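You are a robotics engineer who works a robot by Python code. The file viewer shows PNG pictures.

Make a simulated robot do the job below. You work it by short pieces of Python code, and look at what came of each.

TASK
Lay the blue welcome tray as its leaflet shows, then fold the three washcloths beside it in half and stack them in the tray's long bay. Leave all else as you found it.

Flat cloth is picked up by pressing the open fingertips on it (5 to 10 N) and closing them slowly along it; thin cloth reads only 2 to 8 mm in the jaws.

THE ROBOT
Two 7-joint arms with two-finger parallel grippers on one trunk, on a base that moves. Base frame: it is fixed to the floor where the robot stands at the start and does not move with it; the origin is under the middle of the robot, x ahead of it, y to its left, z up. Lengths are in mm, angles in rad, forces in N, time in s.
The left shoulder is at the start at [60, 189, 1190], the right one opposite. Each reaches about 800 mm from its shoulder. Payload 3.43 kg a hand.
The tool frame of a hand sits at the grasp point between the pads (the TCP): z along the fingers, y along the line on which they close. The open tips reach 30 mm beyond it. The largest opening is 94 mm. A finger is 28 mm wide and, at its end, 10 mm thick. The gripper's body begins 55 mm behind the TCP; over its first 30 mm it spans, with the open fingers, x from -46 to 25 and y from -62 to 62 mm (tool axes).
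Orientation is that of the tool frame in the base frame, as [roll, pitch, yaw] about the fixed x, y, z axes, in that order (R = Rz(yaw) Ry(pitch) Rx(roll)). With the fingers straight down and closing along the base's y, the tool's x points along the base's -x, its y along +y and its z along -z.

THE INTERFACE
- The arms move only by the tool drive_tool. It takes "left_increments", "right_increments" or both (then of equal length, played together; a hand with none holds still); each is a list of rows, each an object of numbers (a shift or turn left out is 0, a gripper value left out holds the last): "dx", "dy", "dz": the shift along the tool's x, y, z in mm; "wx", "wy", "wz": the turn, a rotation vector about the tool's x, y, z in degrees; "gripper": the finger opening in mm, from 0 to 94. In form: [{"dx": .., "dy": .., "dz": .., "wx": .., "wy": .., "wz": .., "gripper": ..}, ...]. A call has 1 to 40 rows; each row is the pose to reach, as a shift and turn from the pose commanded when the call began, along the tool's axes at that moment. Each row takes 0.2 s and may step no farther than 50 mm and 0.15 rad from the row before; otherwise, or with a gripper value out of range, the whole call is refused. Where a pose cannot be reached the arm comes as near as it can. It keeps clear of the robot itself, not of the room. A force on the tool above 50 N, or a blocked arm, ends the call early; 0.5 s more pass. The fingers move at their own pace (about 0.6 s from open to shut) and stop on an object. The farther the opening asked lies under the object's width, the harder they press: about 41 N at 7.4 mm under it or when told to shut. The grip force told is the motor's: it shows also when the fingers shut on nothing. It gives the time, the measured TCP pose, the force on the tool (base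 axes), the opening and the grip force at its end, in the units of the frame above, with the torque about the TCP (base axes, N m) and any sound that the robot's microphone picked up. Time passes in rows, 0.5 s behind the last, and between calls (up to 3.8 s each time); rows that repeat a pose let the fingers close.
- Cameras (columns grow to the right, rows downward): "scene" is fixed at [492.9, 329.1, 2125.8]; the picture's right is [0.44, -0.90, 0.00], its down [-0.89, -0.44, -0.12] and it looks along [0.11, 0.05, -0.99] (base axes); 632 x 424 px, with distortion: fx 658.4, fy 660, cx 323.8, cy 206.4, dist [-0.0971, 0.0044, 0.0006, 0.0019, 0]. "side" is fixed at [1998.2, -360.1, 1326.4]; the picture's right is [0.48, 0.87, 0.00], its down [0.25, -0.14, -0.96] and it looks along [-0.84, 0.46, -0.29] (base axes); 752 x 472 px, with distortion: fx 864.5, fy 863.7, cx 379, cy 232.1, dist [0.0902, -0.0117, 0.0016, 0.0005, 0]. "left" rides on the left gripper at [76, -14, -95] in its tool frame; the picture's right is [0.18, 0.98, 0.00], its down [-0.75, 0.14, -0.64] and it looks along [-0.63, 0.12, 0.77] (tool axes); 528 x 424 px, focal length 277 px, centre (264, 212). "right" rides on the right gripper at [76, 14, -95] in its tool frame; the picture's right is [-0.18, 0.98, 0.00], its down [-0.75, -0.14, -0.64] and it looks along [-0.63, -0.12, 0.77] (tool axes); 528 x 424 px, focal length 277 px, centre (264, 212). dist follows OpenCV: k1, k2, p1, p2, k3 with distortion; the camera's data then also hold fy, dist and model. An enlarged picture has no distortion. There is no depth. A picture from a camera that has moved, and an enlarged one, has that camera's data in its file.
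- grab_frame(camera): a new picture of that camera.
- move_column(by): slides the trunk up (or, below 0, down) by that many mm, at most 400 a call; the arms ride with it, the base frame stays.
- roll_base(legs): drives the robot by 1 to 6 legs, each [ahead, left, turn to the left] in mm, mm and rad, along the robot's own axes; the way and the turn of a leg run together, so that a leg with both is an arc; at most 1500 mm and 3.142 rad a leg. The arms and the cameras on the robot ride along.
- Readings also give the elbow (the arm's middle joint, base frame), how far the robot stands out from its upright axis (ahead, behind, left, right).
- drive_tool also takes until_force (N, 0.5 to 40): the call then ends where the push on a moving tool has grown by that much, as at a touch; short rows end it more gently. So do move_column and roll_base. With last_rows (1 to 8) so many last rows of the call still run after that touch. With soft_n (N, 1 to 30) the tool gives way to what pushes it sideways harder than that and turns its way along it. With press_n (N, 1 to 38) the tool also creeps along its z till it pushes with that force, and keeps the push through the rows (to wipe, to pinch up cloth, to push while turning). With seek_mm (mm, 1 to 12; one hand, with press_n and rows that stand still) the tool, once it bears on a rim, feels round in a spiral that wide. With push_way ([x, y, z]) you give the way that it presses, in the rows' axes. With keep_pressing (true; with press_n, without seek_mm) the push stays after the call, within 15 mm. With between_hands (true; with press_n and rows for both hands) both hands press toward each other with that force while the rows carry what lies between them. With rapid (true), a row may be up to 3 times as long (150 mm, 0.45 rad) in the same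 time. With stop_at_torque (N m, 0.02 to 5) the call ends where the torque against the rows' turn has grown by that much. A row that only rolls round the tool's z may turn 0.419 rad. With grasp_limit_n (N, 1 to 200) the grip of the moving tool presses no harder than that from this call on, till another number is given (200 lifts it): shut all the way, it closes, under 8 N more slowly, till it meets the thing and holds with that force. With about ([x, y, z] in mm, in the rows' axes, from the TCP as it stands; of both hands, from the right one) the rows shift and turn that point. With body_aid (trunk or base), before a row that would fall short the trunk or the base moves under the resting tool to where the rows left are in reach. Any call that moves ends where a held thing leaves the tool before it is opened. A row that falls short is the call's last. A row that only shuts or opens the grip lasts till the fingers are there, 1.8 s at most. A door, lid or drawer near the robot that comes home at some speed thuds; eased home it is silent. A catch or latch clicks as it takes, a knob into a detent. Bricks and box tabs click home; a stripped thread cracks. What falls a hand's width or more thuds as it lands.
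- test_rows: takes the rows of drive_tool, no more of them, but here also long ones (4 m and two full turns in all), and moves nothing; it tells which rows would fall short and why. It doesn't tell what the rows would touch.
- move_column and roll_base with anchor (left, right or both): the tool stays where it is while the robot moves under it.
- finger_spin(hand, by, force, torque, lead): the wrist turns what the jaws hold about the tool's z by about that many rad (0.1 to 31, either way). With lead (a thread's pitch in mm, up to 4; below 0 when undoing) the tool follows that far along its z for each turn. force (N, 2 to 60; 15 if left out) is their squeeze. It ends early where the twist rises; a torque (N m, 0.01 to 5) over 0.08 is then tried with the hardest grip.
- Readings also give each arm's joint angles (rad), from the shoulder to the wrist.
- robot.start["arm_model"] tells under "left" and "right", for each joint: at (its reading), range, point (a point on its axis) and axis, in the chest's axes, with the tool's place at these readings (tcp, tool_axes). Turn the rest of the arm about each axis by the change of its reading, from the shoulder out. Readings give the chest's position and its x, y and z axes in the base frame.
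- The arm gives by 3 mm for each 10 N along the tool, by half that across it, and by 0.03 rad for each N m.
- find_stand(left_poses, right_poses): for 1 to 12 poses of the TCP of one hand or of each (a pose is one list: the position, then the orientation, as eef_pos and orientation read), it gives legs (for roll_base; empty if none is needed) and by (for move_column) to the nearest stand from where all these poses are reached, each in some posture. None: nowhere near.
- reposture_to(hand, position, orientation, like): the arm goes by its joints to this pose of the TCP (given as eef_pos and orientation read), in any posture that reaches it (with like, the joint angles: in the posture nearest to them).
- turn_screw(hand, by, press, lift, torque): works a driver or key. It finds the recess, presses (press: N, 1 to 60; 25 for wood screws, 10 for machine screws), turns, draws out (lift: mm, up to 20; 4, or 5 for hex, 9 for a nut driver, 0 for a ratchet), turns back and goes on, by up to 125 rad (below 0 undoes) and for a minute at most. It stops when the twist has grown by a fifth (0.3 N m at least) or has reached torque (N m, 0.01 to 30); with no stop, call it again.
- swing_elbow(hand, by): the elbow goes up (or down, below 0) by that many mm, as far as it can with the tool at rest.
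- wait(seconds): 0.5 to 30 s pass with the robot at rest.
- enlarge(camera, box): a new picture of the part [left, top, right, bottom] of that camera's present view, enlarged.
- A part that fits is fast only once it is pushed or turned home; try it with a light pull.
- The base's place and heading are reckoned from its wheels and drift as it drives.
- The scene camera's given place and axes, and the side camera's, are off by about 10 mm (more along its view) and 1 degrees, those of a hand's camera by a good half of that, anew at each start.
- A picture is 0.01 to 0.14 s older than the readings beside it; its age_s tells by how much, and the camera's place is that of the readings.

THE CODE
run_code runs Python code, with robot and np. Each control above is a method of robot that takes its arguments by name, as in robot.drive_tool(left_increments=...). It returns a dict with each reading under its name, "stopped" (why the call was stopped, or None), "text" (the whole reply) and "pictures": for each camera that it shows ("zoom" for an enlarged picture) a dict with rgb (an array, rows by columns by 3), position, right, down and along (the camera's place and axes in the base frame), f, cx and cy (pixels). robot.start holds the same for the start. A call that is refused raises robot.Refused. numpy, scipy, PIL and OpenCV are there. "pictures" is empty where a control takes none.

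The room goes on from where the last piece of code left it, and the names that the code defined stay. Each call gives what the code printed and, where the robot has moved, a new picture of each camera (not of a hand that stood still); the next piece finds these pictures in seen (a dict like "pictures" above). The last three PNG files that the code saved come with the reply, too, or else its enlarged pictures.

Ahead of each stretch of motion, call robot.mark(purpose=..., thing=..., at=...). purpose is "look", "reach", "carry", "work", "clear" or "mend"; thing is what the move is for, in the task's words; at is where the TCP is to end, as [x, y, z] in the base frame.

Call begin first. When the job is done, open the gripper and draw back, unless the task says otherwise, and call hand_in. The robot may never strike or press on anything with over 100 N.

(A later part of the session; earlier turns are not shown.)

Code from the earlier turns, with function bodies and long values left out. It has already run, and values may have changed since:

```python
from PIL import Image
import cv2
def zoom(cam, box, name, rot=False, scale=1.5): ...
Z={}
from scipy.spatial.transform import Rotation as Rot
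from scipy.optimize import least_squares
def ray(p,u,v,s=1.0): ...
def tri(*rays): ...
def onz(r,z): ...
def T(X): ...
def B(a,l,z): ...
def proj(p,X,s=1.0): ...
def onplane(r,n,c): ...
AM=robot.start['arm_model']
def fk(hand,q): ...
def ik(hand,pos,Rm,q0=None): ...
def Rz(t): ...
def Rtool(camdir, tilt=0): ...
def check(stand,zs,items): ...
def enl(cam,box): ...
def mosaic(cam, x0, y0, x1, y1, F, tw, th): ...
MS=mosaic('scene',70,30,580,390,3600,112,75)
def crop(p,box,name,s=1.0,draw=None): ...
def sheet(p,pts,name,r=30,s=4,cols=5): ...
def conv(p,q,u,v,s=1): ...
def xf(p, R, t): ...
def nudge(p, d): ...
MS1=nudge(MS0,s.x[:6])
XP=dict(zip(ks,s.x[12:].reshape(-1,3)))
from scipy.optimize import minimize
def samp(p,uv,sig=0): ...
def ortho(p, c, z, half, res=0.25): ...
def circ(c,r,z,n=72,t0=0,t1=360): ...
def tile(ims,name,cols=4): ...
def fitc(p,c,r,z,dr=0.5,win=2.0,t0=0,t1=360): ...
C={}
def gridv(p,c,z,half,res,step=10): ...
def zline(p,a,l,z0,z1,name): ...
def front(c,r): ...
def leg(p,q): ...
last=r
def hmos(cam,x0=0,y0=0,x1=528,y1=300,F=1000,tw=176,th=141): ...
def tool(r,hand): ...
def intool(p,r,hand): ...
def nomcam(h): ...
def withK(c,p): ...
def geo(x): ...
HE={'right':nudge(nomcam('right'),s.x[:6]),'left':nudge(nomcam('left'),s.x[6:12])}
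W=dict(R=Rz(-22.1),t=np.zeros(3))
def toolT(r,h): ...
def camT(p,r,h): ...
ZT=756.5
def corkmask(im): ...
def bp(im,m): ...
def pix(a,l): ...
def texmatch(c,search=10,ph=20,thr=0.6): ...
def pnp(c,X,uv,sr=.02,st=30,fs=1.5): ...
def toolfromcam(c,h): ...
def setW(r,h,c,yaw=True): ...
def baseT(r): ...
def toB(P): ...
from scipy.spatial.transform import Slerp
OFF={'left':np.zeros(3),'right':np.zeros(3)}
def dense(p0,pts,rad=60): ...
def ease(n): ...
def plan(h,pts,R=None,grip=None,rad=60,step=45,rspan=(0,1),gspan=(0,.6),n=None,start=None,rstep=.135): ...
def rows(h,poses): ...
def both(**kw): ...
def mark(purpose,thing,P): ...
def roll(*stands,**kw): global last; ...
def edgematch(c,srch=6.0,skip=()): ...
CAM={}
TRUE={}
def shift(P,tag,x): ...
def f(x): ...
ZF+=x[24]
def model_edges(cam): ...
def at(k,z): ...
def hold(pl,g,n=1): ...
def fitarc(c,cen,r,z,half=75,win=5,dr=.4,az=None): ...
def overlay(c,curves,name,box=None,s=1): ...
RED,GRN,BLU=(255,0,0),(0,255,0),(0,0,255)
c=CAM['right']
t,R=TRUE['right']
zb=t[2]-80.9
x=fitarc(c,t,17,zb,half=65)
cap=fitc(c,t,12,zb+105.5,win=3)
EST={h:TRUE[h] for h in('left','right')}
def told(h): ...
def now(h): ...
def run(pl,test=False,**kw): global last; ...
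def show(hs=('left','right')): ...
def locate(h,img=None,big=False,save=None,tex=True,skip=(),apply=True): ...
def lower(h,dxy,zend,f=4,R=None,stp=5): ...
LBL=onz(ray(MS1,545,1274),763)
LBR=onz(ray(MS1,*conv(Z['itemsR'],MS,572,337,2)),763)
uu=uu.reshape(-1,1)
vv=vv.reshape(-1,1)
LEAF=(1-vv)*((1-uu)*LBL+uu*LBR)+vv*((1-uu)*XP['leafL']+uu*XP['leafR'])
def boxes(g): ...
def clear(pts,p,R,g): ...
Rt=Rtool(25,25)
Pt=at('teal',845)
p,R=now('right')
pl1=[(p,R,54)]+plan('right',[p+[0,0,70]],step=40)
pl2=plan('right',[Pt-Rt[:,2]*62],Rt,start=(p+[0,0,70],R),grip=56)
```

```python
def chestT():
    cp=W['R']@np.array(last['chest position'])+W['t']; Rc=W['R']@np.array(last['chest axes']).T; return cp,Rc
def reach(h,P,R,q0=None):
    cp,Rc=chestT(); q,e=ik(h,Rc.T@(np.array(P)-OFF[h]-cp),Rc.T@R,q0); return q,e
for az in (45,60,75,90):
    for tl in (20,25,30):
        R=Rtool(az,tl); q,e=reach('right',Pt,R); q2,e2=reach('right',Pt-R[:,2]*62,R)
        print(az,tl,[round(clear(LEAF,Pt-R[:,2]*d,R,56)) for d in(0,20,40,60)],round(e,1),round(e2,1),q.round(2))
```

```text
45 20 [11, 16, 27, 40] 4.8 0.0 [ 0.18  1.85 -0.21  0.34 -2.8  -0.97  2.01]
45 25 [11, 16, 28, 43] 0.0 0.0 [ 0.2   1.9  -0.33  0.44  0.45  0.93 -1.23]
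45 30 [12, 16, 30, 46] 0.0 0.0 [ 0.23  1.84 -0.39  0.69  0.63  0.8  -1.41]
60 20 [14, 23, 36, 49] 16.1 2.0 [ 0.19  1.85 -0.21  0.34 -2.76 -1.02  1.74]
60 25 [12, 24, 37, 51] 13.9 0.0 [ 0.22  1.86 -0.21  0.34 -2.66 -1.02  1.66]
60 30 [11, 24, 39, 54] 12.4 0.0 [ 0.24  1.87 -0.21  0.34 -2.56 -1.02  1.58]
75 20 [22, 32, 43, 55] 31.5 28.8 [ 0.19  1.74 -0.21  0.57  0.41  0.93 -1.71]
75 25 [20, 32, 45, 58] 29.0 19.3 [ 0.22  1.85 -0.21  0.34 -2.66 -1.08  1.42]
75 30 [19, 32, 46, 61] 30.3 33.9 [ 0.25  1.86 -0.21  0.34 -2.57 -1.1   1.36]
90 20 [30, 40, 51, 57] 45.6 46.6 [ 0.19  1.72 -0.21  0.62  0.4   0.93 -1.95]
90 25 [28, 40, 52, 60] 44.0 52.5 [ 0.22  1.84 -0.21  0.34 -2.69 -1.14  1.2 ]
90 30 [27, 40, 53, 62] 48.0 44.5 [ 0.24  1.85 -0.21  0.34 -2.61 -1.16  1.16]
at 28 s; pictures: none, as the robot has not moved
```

```python
Rt=Rtool(42,30); Pt=at('teal',845); print([round(clear(LEAF,Pt-Rt[:,2]*d,Rt,50)) for d in(0,20,40,60)])
p,R=now('right')
mark('clear','pink bottle',p+[0,0,25])
run({'right':[(p,R,50)]})
mark('reach','teal bottle',Pt)
pl=plan('right',[p+[0,0,85],Pt-Rt[:,2]*100+[0,0,0],Pt-Rt[:,2]*55],Rt,rad=[28,30],rspan=(.2,.9))
print([np.round(x[0]) for x in pl]); print(min(clear(LEAF,x[0],x[1],50) for x in pl))
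run({'right':pl},test=True)
run({'right':pl})
locate('right',save='a.png')
```

```text
[11, 17, 29, 44]
t 28.7 rows 1 stopped: None []
right T [814.4 563.2 845.6] az 0.4 z [ 0.007 -0.004 -1.   ] gap 49.8 grip 0.2 F [0.0, -0.4, -0.1] q [ 0.29  0.86  0.49  1.54  0.01  0.26 -0.3 ]
[array([814., 564., 860.]), array([814., 564., 889.]), array([805., 563., 925.]), array([772., 559., 931.]), array([739., 556., 931.]), array([705., 552., 931.]), array([671., 548., 931.]), array([637., 545., 931.]), array([605., 539., 925.]), array([589., 531., 905.]), array([584., 526., 893.])]
40.172951419732044
11 rows: every row is in reach
t 31.3 rows 11 stopped: None []
right T [583.1 526.  892.2] az 41.6 z [-0.366 -0.336 -0.868] gap 49.8 grip 0.0 F [0.4, -0.2, 0.1] q [ 0.27  1.27  0.26  0.74  0.71  0.7  -1.51]
right edges 0 (-1.00) tex 161 (0.16) true [584.6 526.9 893.5] corr [1.5 0.9 1.3] rot [0.24 0.19 0.09] sd [0.1 0.2 0.2] z [-0.368 -0.333 -0.868]
  OFF [-0.2  0.3  2.9]
at 31 s; pictures: scene, right, side, a.png
```

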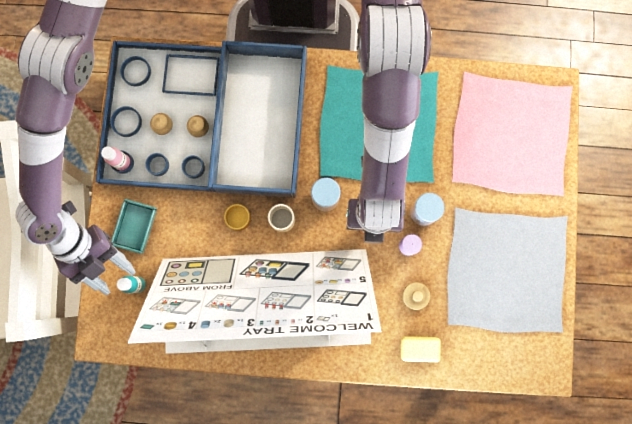

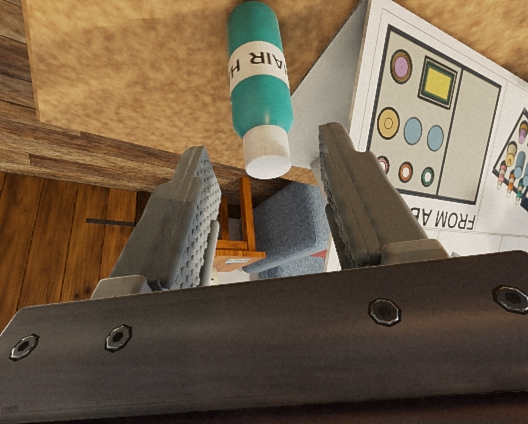

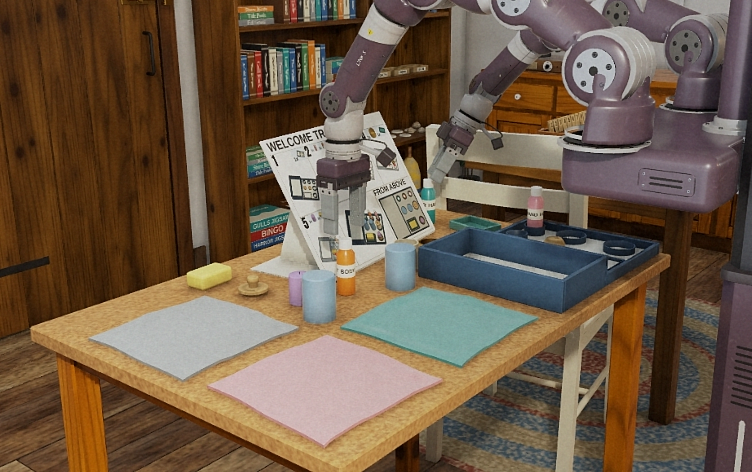

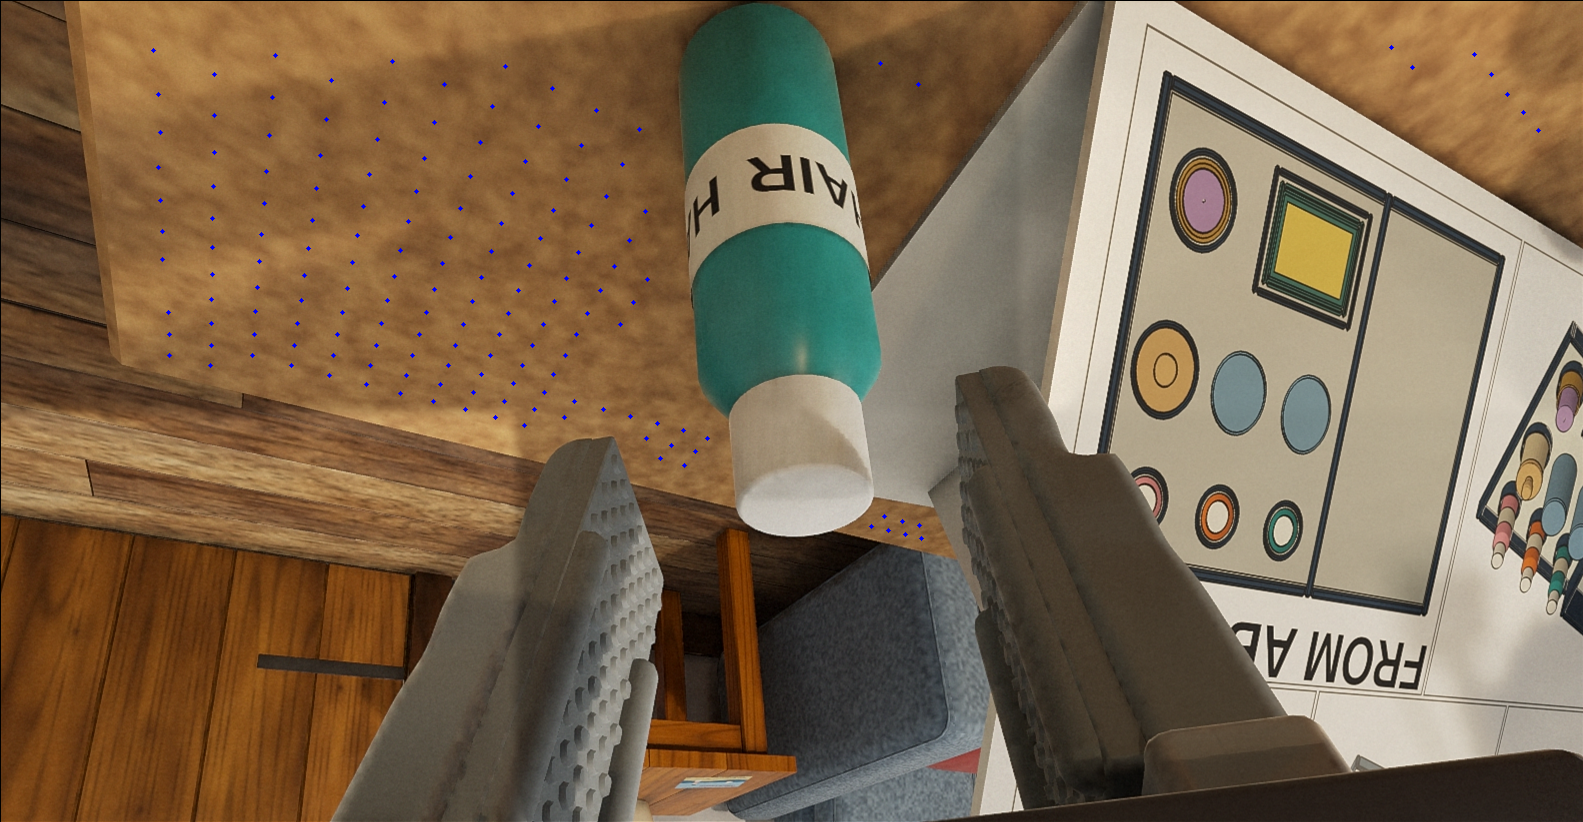

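```python
print('foot',fitarc(CAM['right'],C['teal'],17,ZT+.5,half=60,win=3),C['teal'][:2])
mark('reach','teal bottle',Pt)
run({'right':hold(plan('right',[Pt],Rt,step=25),0)},grasp_limit_n=15)
dz=told('right')[0]-at('teal',ZT); print(dz)
if 28<last['right_finger_gap']<40:
    Rt2=Rtool(15,30)
    mark('carry','teal bottle',at('ringT',ZF)+dz)
    pl=plan('right',[np.array([585,516,805])+dz,np.array([690,495,812])+dz,at('ringT',812)+dz,at('ringT',794)+dz],Rt2,rad=[30,60,18],rspan=(.25,.9))
    print(min(clear(LEAF,x[0],x[1],34) for x in pl))
    run({'right':pl})
    c=locate('right',save='a.png'); t,R=TRUE['right']; zb=t[2]-dz[2]
    x=fitarc(c,t,17,zb,half=65); print('foot',x,'ring',C['ringT'][:2])
    overlay(c,[(circ(x,17,zb),GRN),(circ(C['ringT'],19.5,783.5),RED)],'b.png',(500,0,1100,600),1.3)
```

```text
foot [562.44224891 506.92138131] [563.47930259 507.33103822]
t 35.1 rows 5 stopped: None []
right T [563.2 506.7 846.2] az 41.9 z [-0.377 -0.332 -0.864] gap 35.2 grip 12.2 F [0.1, 0.1, 0.0] q [ 0.22  1.57  0.11  0.52  0.65  0.73 -1.4 ]
[-0.24623346 -0.61122421 89.70839564]
20.333456822370465
t 38.2 rows 10 stopped: None []
right T [814.1 408.6 883.5] az 14.8 z [-0.482 -0.129 -0.867] gap 35.2 grip 12.0 F [0.2, -0.5, -1.1] q [-0.07  0.02  1.67  1.15  2.72  0.23 -2.89]
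right edges 59 (0.24) tex 232 (0.11) true [813.5 405.7 883. ] corr [-0.6 -2.9 -0.5] rot [-0.07  0.49  0.03] sd [0.1 0.1 0.1] z [-0.489 -0.13  -0.863]
  OFF [-0.8 -2.6  2.4]
foot [811.22849714 404.88194071] ring [814.51582655 410.55317351]
at 38 s; pictures: scene, right, side, a.png, b.png
```

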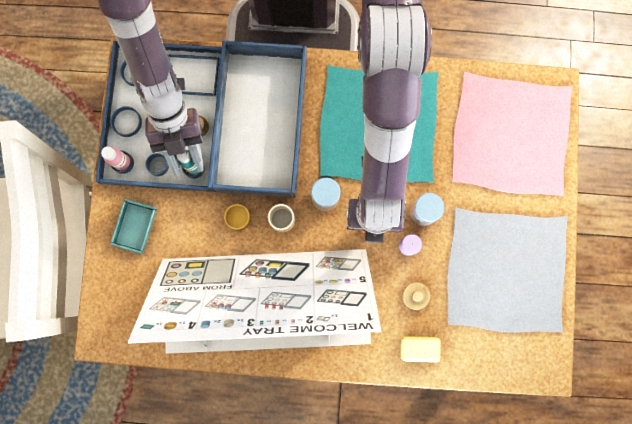

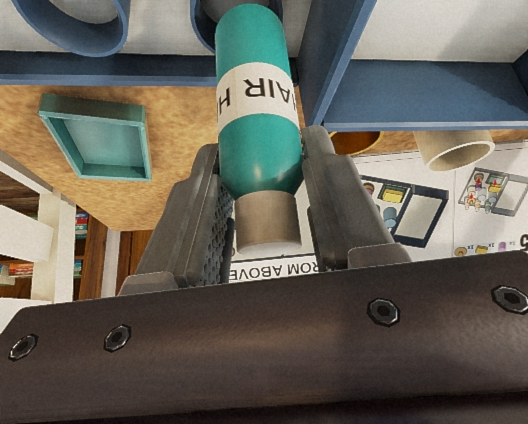

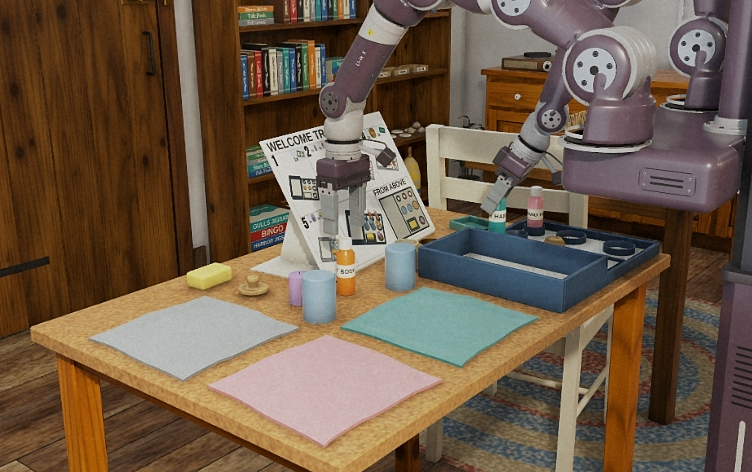

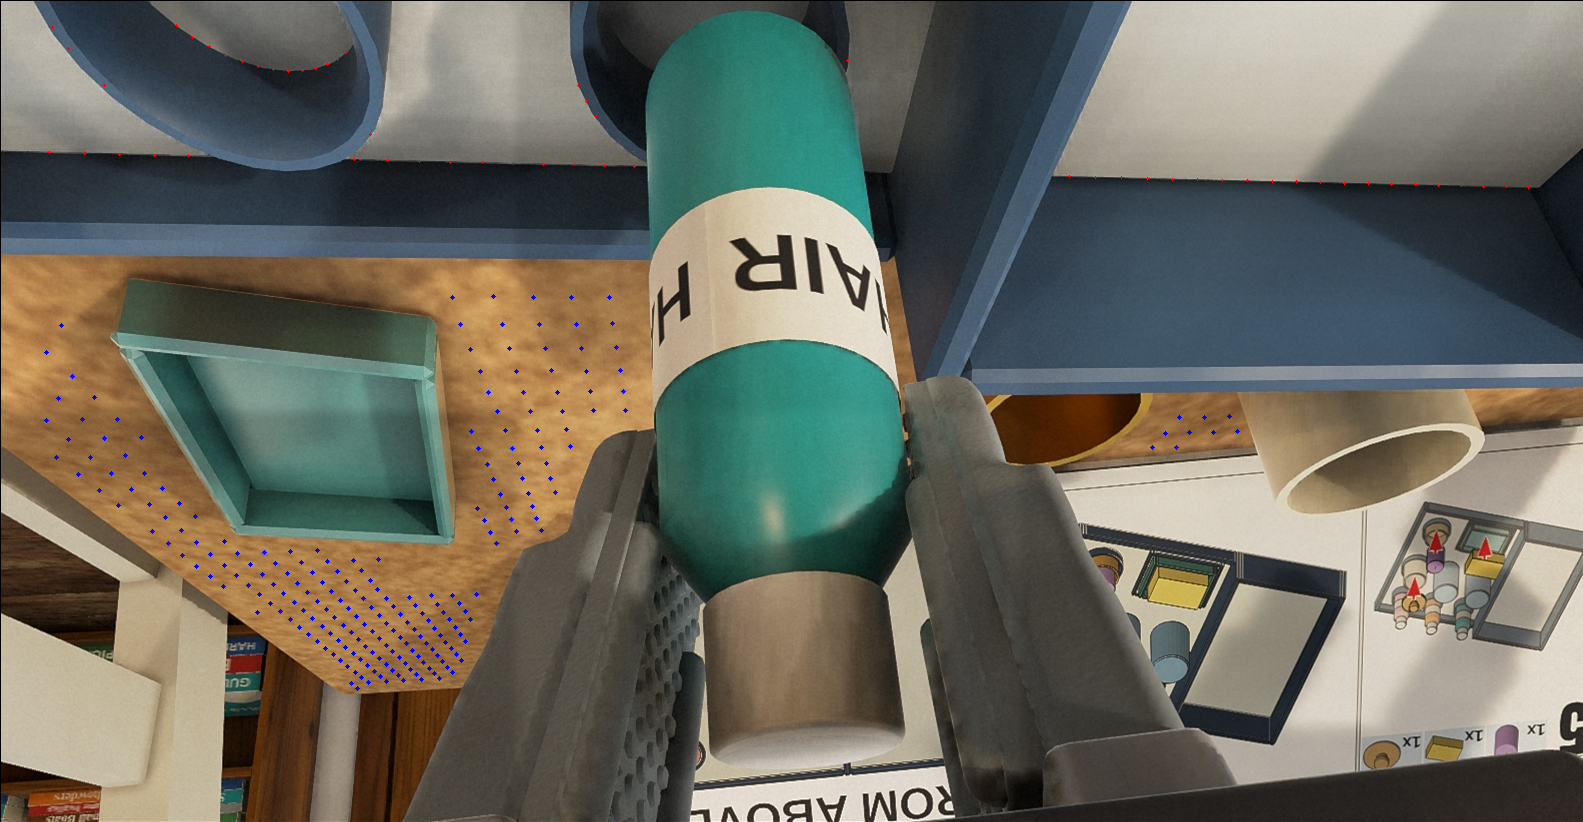

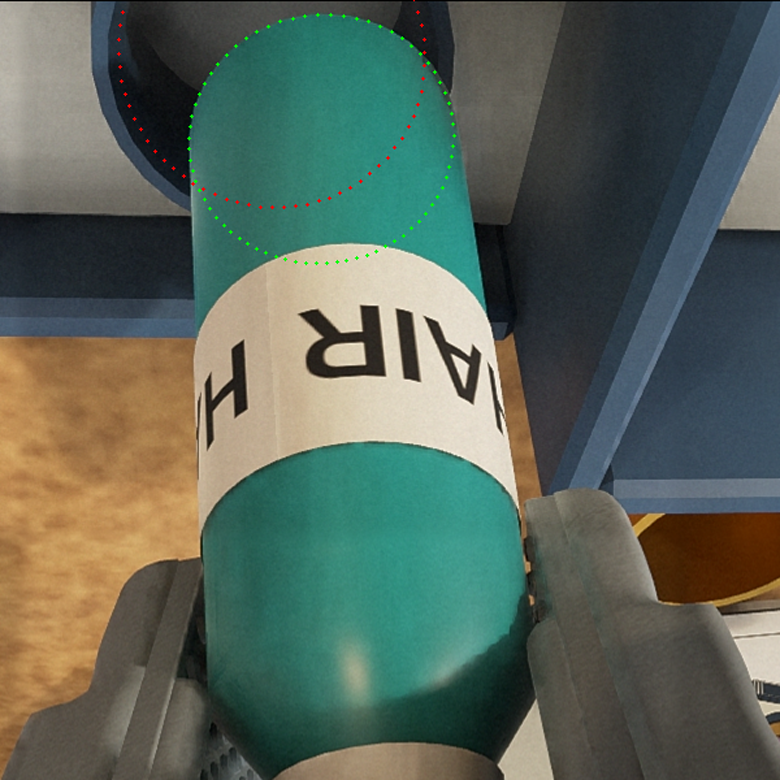

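```python
lower('right',C['ringT'][:2]-x,ZF+dz[2]-4)
print(told('right')[0][2]-dz[2]-ZF)
```

```text
right off aim by [-0.7 -0.5  2.9] 0.003
t 40.5 rows 7 stopped: stopped in row 7 (right hand): the force on the tool changed by as much as was asked; the commanded pose now lies on the row's line, as far along as the tool got ["stopped in row 7 (right hand): the force on the tool changed by as much as was asked; the commanded pose now lies on the row's line, as far along as the tool got"]
right T [816.1 410.9 853.2] az 14.7 z [-0.488 -0.128 -0.863] gap 35.2 grip 11.7 F [-0.1, -0.6, -0.9] q [-0.05  0.19  1.58  1.17  2.82  0.34 -3.02]
-1.071346576454971
at 40 s; pictures: scene, right, side
```

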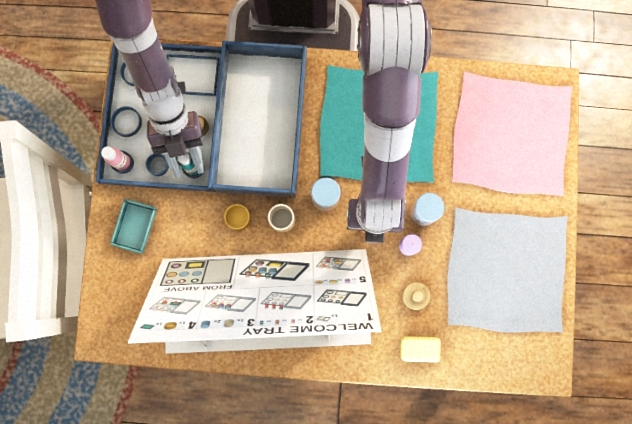

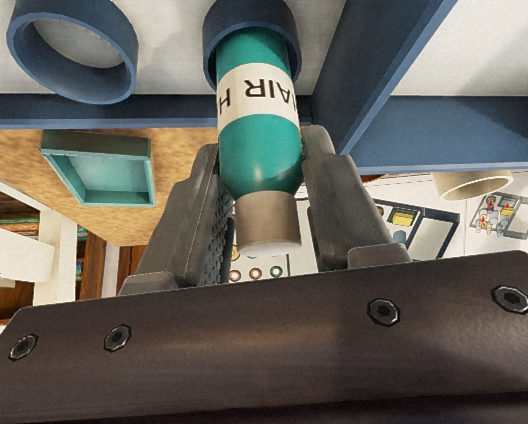

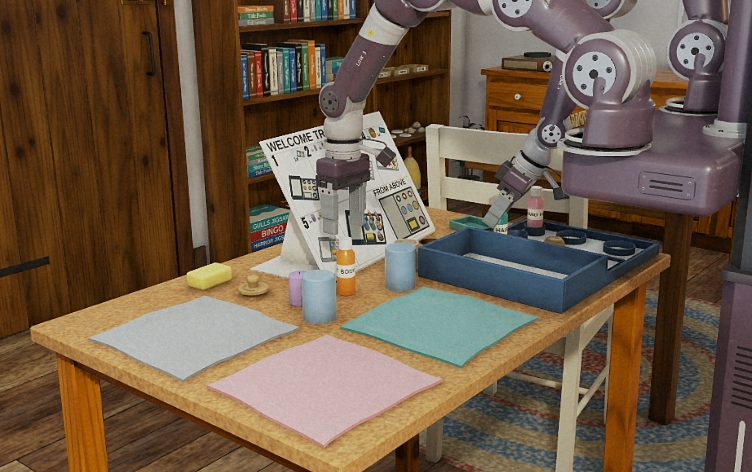

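```python
def kplan(h,keys,step=45,rstep=.135,start=None,n=None,smooth=25):
    # keys: list of (position, R); a smoothed path through them
    p0,R0=start if start is not None else now(h); K=[(p0,R0)]+[(np.array(p,float),R) for p,R in keys]
    cost=np.r_[0,np.cumsum([max(np.linalg.norm(K[i+1][0]-K[i][0])/step,Rot.from_matrix(K[i+1][1]@K[i][1].T).magnitude()/rstep,1e-3) for i in range(len(K)-1)])]
    uu=np.linspace(0,cost[-1],400); P=np.stack([np.interp(uu,cost,[k[0][j] for k in K]) for j in range(3)],1)
    Q=Slerp(cost,Rot.from_matrix([k[1] for k in K]))(uu).as_quat()
    for i in range(1,len(Q)):
        if Q[i]@Q[i-1]<0: Q[i]*=-1
    w=max(1,int(smooth/step/(uu[1]-uu[0]))); w=min(w,150)
    def sm(Y):
        E=np.vstack([2*Y[0]-Y[w:0:-1],Y,2*Y[-1]-Y[-2:-w-2:-1]]); k=np.ones(2*w+1)/(2*w+1); return np.stack([np.convolve(E[:,j],k,'valid') for j in range(Y.shape[1])],1)
    P=sm(P);Q=sm(Q); nn=1
    while np.diff(np.r_[0,ease(nn)]).max()*cost[-1]>1: nn+=1
    nn=max(nn,n or 0); out=[]
    for u in ease(nn)*cost[-1]:
        out.append((np.array([np.interp(u,uu,P[:,j]) for j in range(3)]),Rot.from_quat([np.interp(u,uu,Q[:,j]) for j in range(4)]).as_matrix(),None))
    return out
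def setg(pl,g,i=0): return [(p,R,g if k>=i else gg) for k,(p,R,gg) in enumerate(pl)]
def sim(h,pl,v=True):
    q=np.array(last[h+'_joint angles']); m=AM[h]; rg=np.array(m['range']); cp,Rc=chestT(); out=[]
    for p,R,g in pl:
        pos=Rc.T@(p-OFF[h]-cp); Rm=Rc.T@R; q0=np.clip(q,rg[:,0]+.011,rg[:,1]-.011)
        def f(x):
            a,b,_=fk(h,x); return np.r_[a-pos,200*Rot.from_matrix(b.T@Rm).as_rotvec(),.3*(x-q0)]
        s=least_squares(f,q0,bounds=(rg[:,0]+.01,rg[:,1]-.01)); q=s.x; out.append(q)
        if v: print(p.round(0),round(np.linalg.norm(s.fun[:6]),1),q.round(2))
    return np.array(out)
p,R=now('right')
plj=kplan('right',[(p-R[:,2]*65+[0,0,8],Rtool(22,30)),((805,370,925),Rtool(35,17)),((750,270,915),Rtool(15,3)),(at('jar',872),Rtool(0))])
sim('right',plj); run({'right':plj},test=True)
```

```text
[822. 413. 865.] 0.0 [-0.04  0.12  1.59  1.22  2.76  0.33 -2.99]
[834. 416. 890.] 0.0 [-0.01  0.02  1.54  1.38  2.65  0.34 -2.95]
[842. 413. 916.] 0.0 [-0.   -0.02  1.4   1.54  2.49  0.31 -2.88]
[827. 396. 921.] 0.0 [-0.06  0.16  1.15  1.61  2.33  0.22 -2.74]
[811. 377. 924.] 0.0 [-0.12  0.43  0.73  1.76  2.1   0.16 -2.53]
[795. 352. 923.] 0.0 [-0.21  0.78  0.15  1.99  1.77  0.09 -2.1 ]
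[779. 323. 920.] 0.0 [-0.29  0.93 -0.06  1.96  0.27  0.14 -0.41]
[763. 294. 917.] 0.0 [-0.36  1.02 -0.11  1.8   0.02  0.32 -0.  ]
[748. 266. 910.] 0.0 [-0.4   1.12 -0.15  1.63 -0.02  0.49  0.18]
[733. 241. 892.] 0.0 [-0.44  1.24 -0.18  1.45 -0.01  0.6   0.33]
[724. 225. 879.] 0.0 [-0.46  1.34 -0.2   1.32 -0.01  0.68  0.43]
[719. 217. 872.] 0.0 [-0.47  1.39 -0.21  1.25 -0.    0.72  0.47]
12 rows: right hand would fall short: row 7 (row 7: the arm can't take that pose from this posture; short by 18.0 mm and 0.07 rad; another posture of the arm reaches the last pose; with body_aid the robot looks for a place from which the rows are in reach)
at 40 s; pictures: scene, side
```

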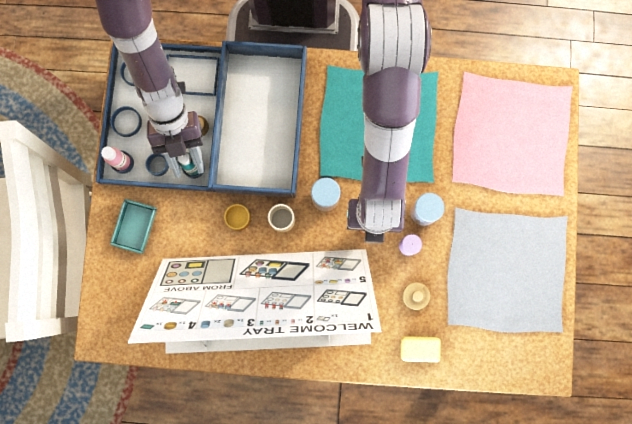

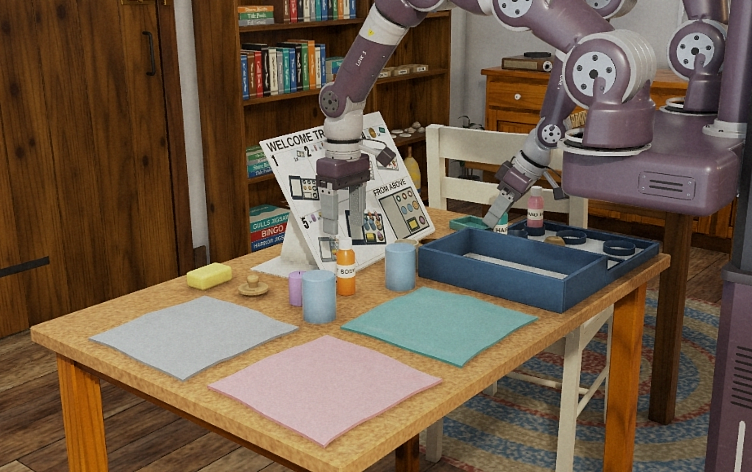

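```python
for k2,k3 in [(((800,365,925),Rtool(50,20)),((750,280,915),Rtool(35,12))),(((800,365,925),Rtool(55,22)),((750,280,915),Rtool(45,14)))]:
    plj=kplan('right',[(p-R[:,2]*65+[0,0,8],Rtool(22,30)),k2,k3,(at('jar',872),Rtool(0))])
    sim('right',plj); run({'right':plj},test=True)
```

```text
[822. 413. 866.] 0.0 [-0.04  0.12  1.58  1.23  2.76  0.33 -2.99]
[835. 416. 891.] 0.0 [-0.01  0.01  1.53  1.39  2.64  0.34 -2.95]
[843. 414. 917.] 0.0 [ 0.01 -0.02  1.4   1.55  2.47  0.33 -2.88]
[832. 401. 920.] 0.0 [-0.01  0.1   1.23  1.59  2.29  0.29 -2.8 ]
[820. 388. 922.] 0.0 [-0.04  0.26  1.01  1.65  2.1   0.27 -2.69]
[808. 374. 924.] 0.0 [-0.08  0.43  0.75  1.73  1.86  0.25 -2.54]
[793. 353. 923.] 0.0 [-0.14  0.63  0.45  1.82  1.63  0.21 -2.29]
[772. 317. 919.] 0.0 [-0.26  0.89  0.04  1.91  1.14  0.13 -1.59]
[752. 283. 914.] 0.0 [-0.35  1.01 -0.07  1.8   0.27  0.21 -0.52]
[744. 267. 906.] 0.0 [-0.38  1.07 -0.1   1.7   0.09  0.3  -0.18]
[738. 255. 898.] 0.0 [-0.41  1.14 -0.12  1.61  0.02  0.39  0.03]
[731. 242. 889.] 0.0 [-0.43  1.21 -0.14  1.5  -0.    0.49  0.2 ]
[725. 229. 881.] 0.0 [-0.45  1.29 -0.17  1.38 -0.01  0.6   0.34]
[721. 221. 875.] 0.0 [-0.46  1.35 -0.19  1.29 -0.01  0.68  0.43]
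[719. 217. 872.] 0.0 [-0.47  1.38 -0.2   1.24 -0.    0.72  0.47]
15 rows: every row is in reach
[822. 413. 866.] 0.0 [-0.04  0.12  1.58  1.23  2.76  0.33 -2.99]
[835. 416. 891.] 0.0 [-0.01  0.01  1.53  1.39  2.65  0.34 -2.95]
[844. 415. 917.] 0.0 [ 0.02 -0.03  1.41  1.55  2.47  0.34 -2.89]
[834. 404. 919.] 0.0 [ 0.    0.08  1.26  1.58  2.29  0.32 -2.82]
[824. 392. 921.] 0.0 [-0.02  0.21  1.09  1.62  2.11  0.3  -2.73]
[813. 380. 923.] 0.0 [-0.04  0.35  0.89  1.68  1.9   0.3  -2.63]
[803. 368. 924.] 0.0 [-0.07  0.49  0.67  1.73  1.67  0.29 -2.48]
[785. 339. 922.] 0.0 [-0.16  0.66  0.42  1.78  1.49  0.23 -2.2 ]
[763. 302. 918.] 0.0 [-0.27  0.89  0.08  1.83  0.99  0.18 -1.52]
[748. 277. 912.] 0.0 [-0.34  1.   -0.03  1.75  0.42  0.22 -0.8 ]
[743. 266. 906.] 0.0 [-0.37  1.05 -0.06  1.69  0.22  0.28 -0.45]
[738. 256. 899.] 0.0 [-0.4   1.11 -0.08  1.62  0.1   0.35 -0.18]
[733. 246. 892.] 0.0 [-0.42  1.16 -0.1   1.54  0.04  0.43  0.02]
[729. 236. 885.] 0.0 [-0.44  1.22 -0.12  1.45  0.01  0.52  0.19]
[724. 227. 879.] 0.0 [-0.45  1.29 -0.15  1.34 -0.    0.62  0.34]
[720. 220. 874.] 0.0 [-0.46  1.34 -0.16  1.27 -0.    0.69  0.43]
[719. 217. 872.] 0.0 [-0.47  1.37 -0.17  1.23 -0.    0.72  0.47]
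17 rows: every row is in reach
at 40 s; pictures: scene, side
```

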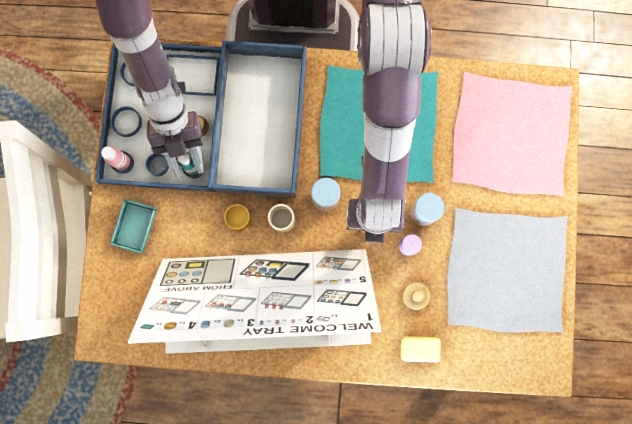

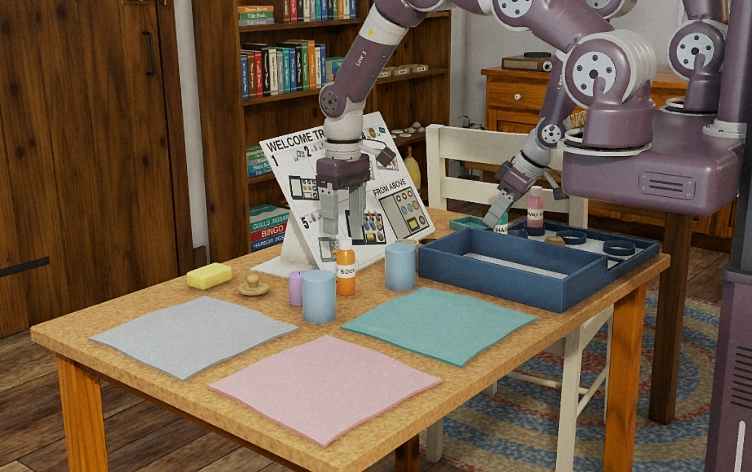

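```python
def cyl(c,r,z0,z1): return np.vstack([circ(c,r,z,24) for z in np.linspace(z0,z1,max(2,int((z1-z0)/6)))]+[circ(c,r/2,z1,12)])
def bottle(c,z): return np.vstack([cyl(c,17,z,z+85),cyl(c,12.5,z+85,z+107)])
def wall(p,q,z): return np.vstack([np.linspace((*p,zz),(*q,zz),int(np.linalg.norm(np.subtract(p,q))/4)) for zz in np.arange(z,760,-8)])
def rect(a0,a1,l0,l1,z): return np.vstack([wall((a0,l0),(a1,l0),z),wall((a1,l0),(a1,l1),z),wall((a1,l1),(a0,l1),z),wall((a0,l1),(a0,l0),z)])
OB={'leaf':LEAF,'bay':np.vstack([rect(768.5,1076.5,191,367,818.5),rect(776.5,1068.5,199,359,818.5)]),'low':np.vstack([rect(768.5,1077,367,611.5,782.5),rect(776.5,1069,367,603.5,782.5)]),
'pink':bottle(C['ringP'],ZF),'teal':bottle(C['ringT'],ZF),'orange':bottle(C['orange'],ZT),'tumb1':cyl(C['tumb1'],29,ZT,835),'tumb2':cyl(C['tumb2'],29,ZT,835),'jar':cyl(C['jar'],26,ZT,812),
'holder':cyl(C['holder'],26,ZT,788),'candle':cyl(C['candle'],19.6,ZT,817),'lid':np.vstack([cyl(C['lid'],28,ZT,770),cyl(C['lid'],11,770,791)]),'peg1':cyl(C['peg1'],22,ZF,789),'peg2':cyl(C['peg2'],22,ZF,789),
'ringJ':cyl(C['ringJ'],32,ZF,779)[:-12],'ringH':cyl(C['ringH'],32,ZF,779)[:-12]}
def chk(pl,g,skip=(),held=None,lim=25):
    res={}
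    for i in range(len(pl)):
        for u in ((0.5,1) if i else (1,)):
            p=pl[i][0]*u+pl[i-1][0]*(1-u); R=pl[i][1]
            for k,Q in OB.items():
                if k in skip: continue
                d=clear(Q,p,R,g)
                if held is not None:   # (radius, depth of foot under the TCP)
                    dr=np.maximum(np.linalg.norm(Q[:,:2]-p[:2],axis=1)-held[0],0); dzz=np.maximum(p[2]-held[1]-Q[:,2],0); d=min(d,np.hypot(dr,dzz).min())
                if d<res.get(k,(lim,))[0]: res[k]=(round(float(d),1),i)
    print('clearance',res)
plj=kplan('right',[(p-R[:,2]*68+[0,0,14],Rtool(20,30)),((800,365,932),Rtool(52,21)),((750,280,918),Rtool(38,13)),(at('jar',872),Rtool(0))])
plj=setg(plj,72,5); chk(plj,52); run({'right':plj},test=True)
mark('clear','teal bottle',p-R[:,2]*25)
run({'right':[(p,R,52)]})
mark('reach','jar',at('jar',822))
run({'right':plj})
locate('right',save='a.png'); locate('left')
```

```text
clearance {'bay': (17.9, 0), 'teal': (8.6, 1)}
16 rows: every row is in reach
t 41.0 rows 1 stopped: None []
right T [817.5 411.1 853.5] az 14.9 z [-0.486 -0.129 -0.864] gap 52.0 grip 0.0 F [0.0, -0.6, -0.3] q [-0.05  0.18  1.58  1.18  2.82  0.34 -3.02]
t 45.3 rows 16 stopped: None []
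right T [719.4 216.9 871.4] az 0.1 z [ 0.006  0.004 -1.   ] gap 72.0 grip 0.0 F [0.1, -0.1, 0.2] q [-0.47  1.41 -0.27  1.29  0.    0.72  0.47]
right edges 0 (-1.00) tex 156 (0.31) true [718.9 215.1 871.5] corr [-0.4 -1.8  0.1] rot [-0.2   0.43  0.02] sd [0.3 0.2 0.1] z [-0.002  0.    -1.   ]
  OFF [-1.2 -4.4  2.5]
left edges 0 (-1.00) tex 265 (0.18) true [713.3  41.  912.5] corr [ 0.  -0.3  0. ] rot [-0.06  0.53  0.17] sd [0.2 0.2 0.1] z [-0.007 -0.003 -1.   ]
  OFF [ 1.1 -4.8  0.2]
at 45 s; pictures: scene, right, side, a.png
```

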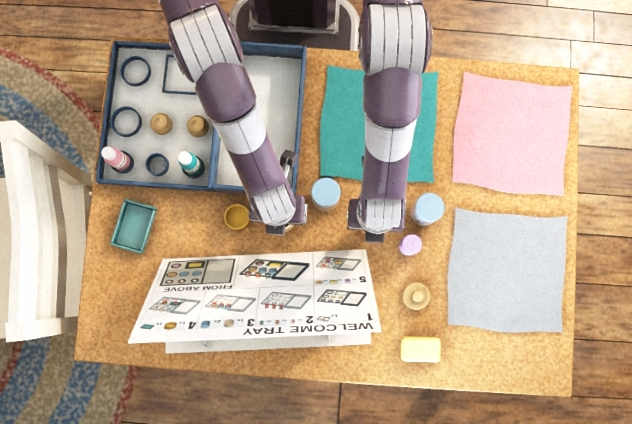

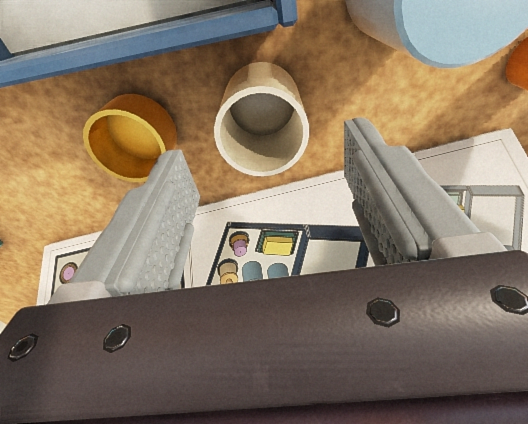

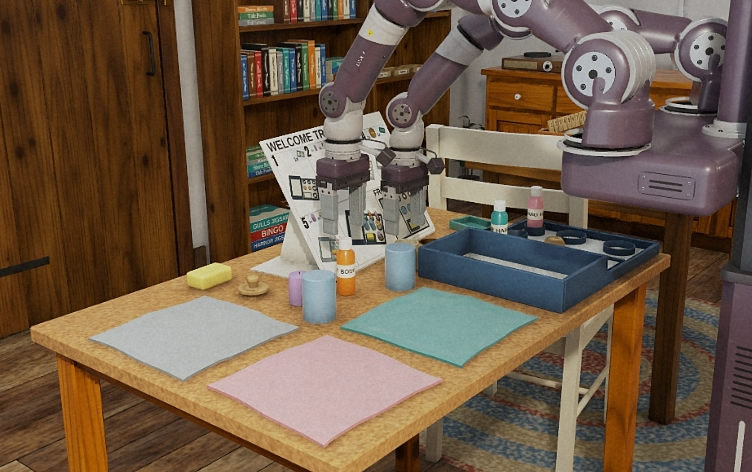

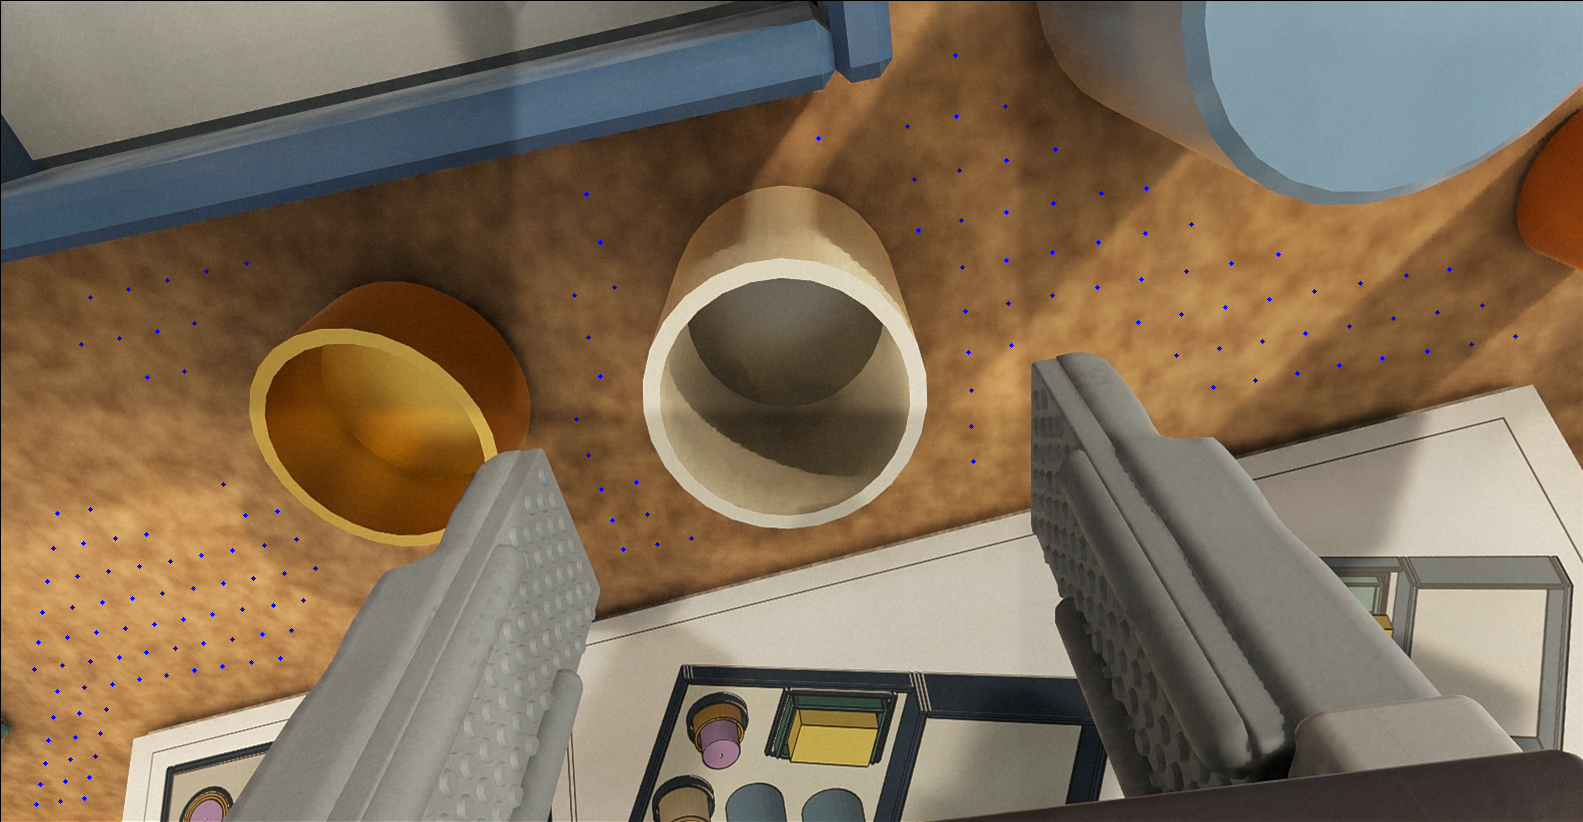

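```python
print('jar',fitc(CAM['right'],C['jar'],26,812,win=2),C['jar'],'orange',fitarc(CAM['left'],C['orange'],17,ZT+.5,half=60,win=3),C['orange'])
pl=both(right=dict(pts=[at('jar',820)],R=Rtool(0),step=30),left=dict(pts=[at('orange',837)],R=Rtool(0),step=30))
chk(pl['right'],72); chk(pl['left'],62)
mark('reach','orange bottle and jar',at('orange',837))
run({h:hold(v,0) for h,v in pl.items()},grasp_limit_n=15)
dzJ=told('right')[0]-at('jar',ZT); dz=told('left')[0]-at('orange',ZT); print(dzJ,dz)
OB.pop('jar');OB.pop('orange')
plR=plan('right',[at('jar',960),(815,480,965),(960,780,940)],Rtool(-70),rad=[60,100],rspan=(.2,1))
plL=plan('left',[at('orange',868)+dz,np.array([735,300,872])+dz,np.array([745,480,850])+dz,at('ringO',815)+dz,at('ringO',794)+dz],Rtool(0),rad=[50,80,40,14],n=len(plR)+2)
chk(plR,52,held=(26,dzJ[2])); chk(plL,34,held=(17,dz[2]))
pl={'right':plR,'left':plL}
print([int(np.linalg.norm(a[0][:2]-b[0][:2])) for a,b in zip(plR,plL)])
run(pl,test=True)
```

```text
jar [718.85061108 216.77759561  26.14001151] [718.76474425 216.58944041  25.98419254 812.        ] orange [714.93938293  39.86742706] [715.          40.          12.65697637 861.5       ]
clearance {'jar': (9.5, 2), 'tumb1': (19.6, 1), 'holder': (19.9, 3)}
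clearance {'orange': (13.7, 2)}
t 49.8 rows 5 stopped: None []
right T [719.4 217.5 819.8] az -0.2 z [ 0.007  0.002 -1.   ] gap 50.2 grip 12.7 F [0.4, -0.6, 0.3] q [-0.46  1.53 -0.24  1.17  0.    0.68  0.47]
left T [715.5  41.2 837.1] az -0.4 z [ 0.011  0.001 -1.   ] gap 32.8 grip 12.0 F [0.5, -0.7, 0.3] q [ 0.06  1.1   0.32  1.18 -0.    0.55 -0.07]
[ 0.60251255  0.88429551 63.33568539] [ 0.47143625  1.20570925 80.60355319]
clearance {'bay': (23.7, 0), 'pink': (23.1, 12)}
clearance {'low': (24.6, 20)}
[176, 176, 175, 180, 190, 199, 209, 220, 231, 242, 254, 266, 279, 293, 307, 321, 334, 336, 332]
21 rows: left hand would fall short: row 15, 16, 17, 18, 19 (row 15: joint 6 at its end (1 is at the shoulder); short by 5.0 mm and 0.0 rad; no clear posture reaches the last pose from here; it does with the base 100.0 mm ahead and 0.0 to the left and the trunk moved by -150.0; with body_aid the robot looks for a place from which the rows are in reach)
at 50 s; pictures: scene, right, left, side
```

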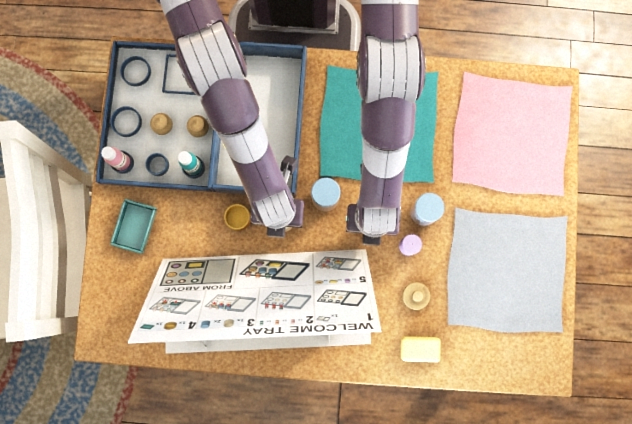

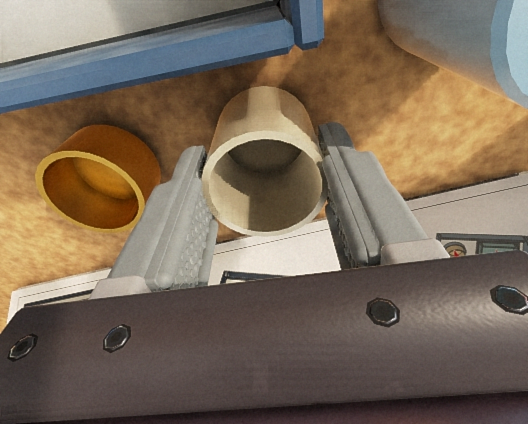

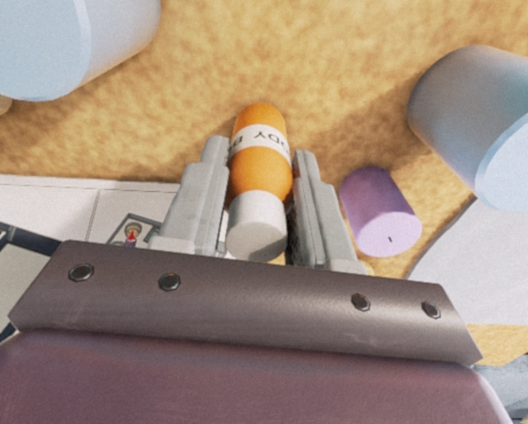

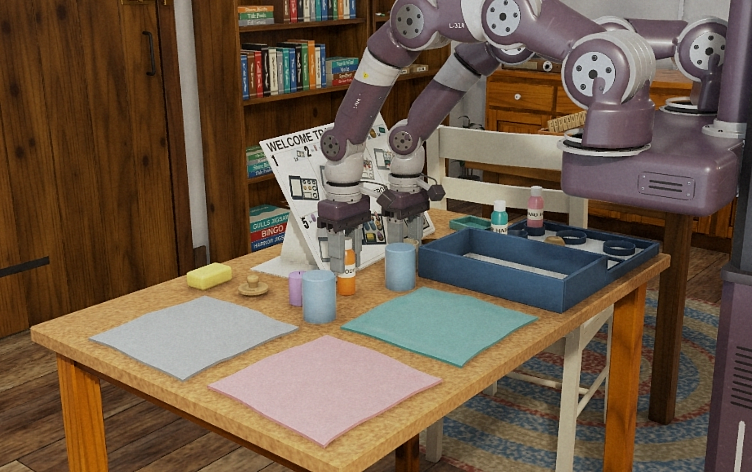

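```python
plL=plan('left',[at('orange',868)+dz,np.array([860,380,850])+dz,np.array([868,480,830])+dz,at('ringO',808)+dz,at('ringO',794)+dz],Rtool(0),rad=[50,80,40,10],n=len(plR)+1)
chk(plL,34,held=(17,dz[2]))
sim('left',plL+plan('left',[at('ringO',ZF)+dz],start=plL[-1][:2],step=15)); print(chestT()[0])
run({'right':plR,'left':plL+plan('left',[at('ringO',ZF)+dz],start=plL[-1][:2],step=15)},test=True)
```

```text
clearance {'teal': (12.7, 14), 'low': (24.6, 19)}
[715.  40. 849.] 0.0 [ 0.06  1.07  0.33  1.2   0.    0.54 -0.07]
[715.  40. 872.] 0.0 [ 0.06  1.    0.33  1.24  0.    0.57 -0.07]
[715.  41. 906.] 0.0 [ 0.06  0.92  0.32  1.3   0.    0.61 -0.07]
[721.  54. 937.] 0.0 [ 0.04  0.83  0.31  1.36  0.    0.64 -0.04]
[734.  84. 946.] 0.0 [-0.03  0.76  0.33  1.43  0.    0.62  0.03]
[747. 115. 945.] 0.0 [-0.1   0.73  0.36  1.47  0.    0.58  0.1 ]
[761. 147. 943.] 0.0 [-0.18  0.71  0.37  1.51  0.    0.55  0.17]
[774. 179. 941.] 0.0 [-0.26  0.69  0.39  1.53 -0.    0.53  0.25]
[788. 211. 940.] 0.0 [-0.34  0.69  0.39  1.54 -0.    0.51  0.34]
[801. 242. 938.] 0.0 [-0.42  0.69  0.4   1.55 -0.    0.51  0.42]
[815. 274. 936.] 0.0 [-0.5   0.7   0.39  1.54 -0.    0.51  0.5 ]
[828. 306. 935.] 0.0 [-0.58  0.72  0.39  1.52 -0.    0.52  0.58]
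[841. 338. 933.] 0.0 [-0.66  0.74  0.37  1.48 -0.    0.54  0.66]
[852. 370. 930.] 0.0 [-0.73  0.79  0.35  1.43 -0.    0.57  0.73]
[861. 404. 925.] 0.0 [-0.8   0.85  0.32  1.35 -0.    0.62  0.8 ]
[865. 437. 919.] 0.0 [-0.85  0.94  0.28  1.25 -0.    0.68  0.85]
[862. 470. 911.] 0.0 [-0.89  1.06  0.21  1.1  -0.    0.76  0.89]
[836. 485. 897.] 0.0 [-0.87  1.23  0.13  0.92 -0.    0.87  0.87]
[817. 488. 886.] 0.0 [-0.85  1.34  0.07  0.79 -0.    0.94  0.85]
[815. 488. 875.] 0.0 [-0.85  1.38  0.06  0.76 -0.    0.94  0.84]
[815. 488. 860.] 0.0 [-0.85  1.43  0.05  0.72 -0.    0.94  0.84]
[815. 488. 845.] 0.0 [-0.85  1.48  0.04  0.68 -0.    0.94  0.84]
[1242.3421088   264.43875112 1196.10537722]
22 rows: every row is in reach
at 50 s; pictures: scene, side
```

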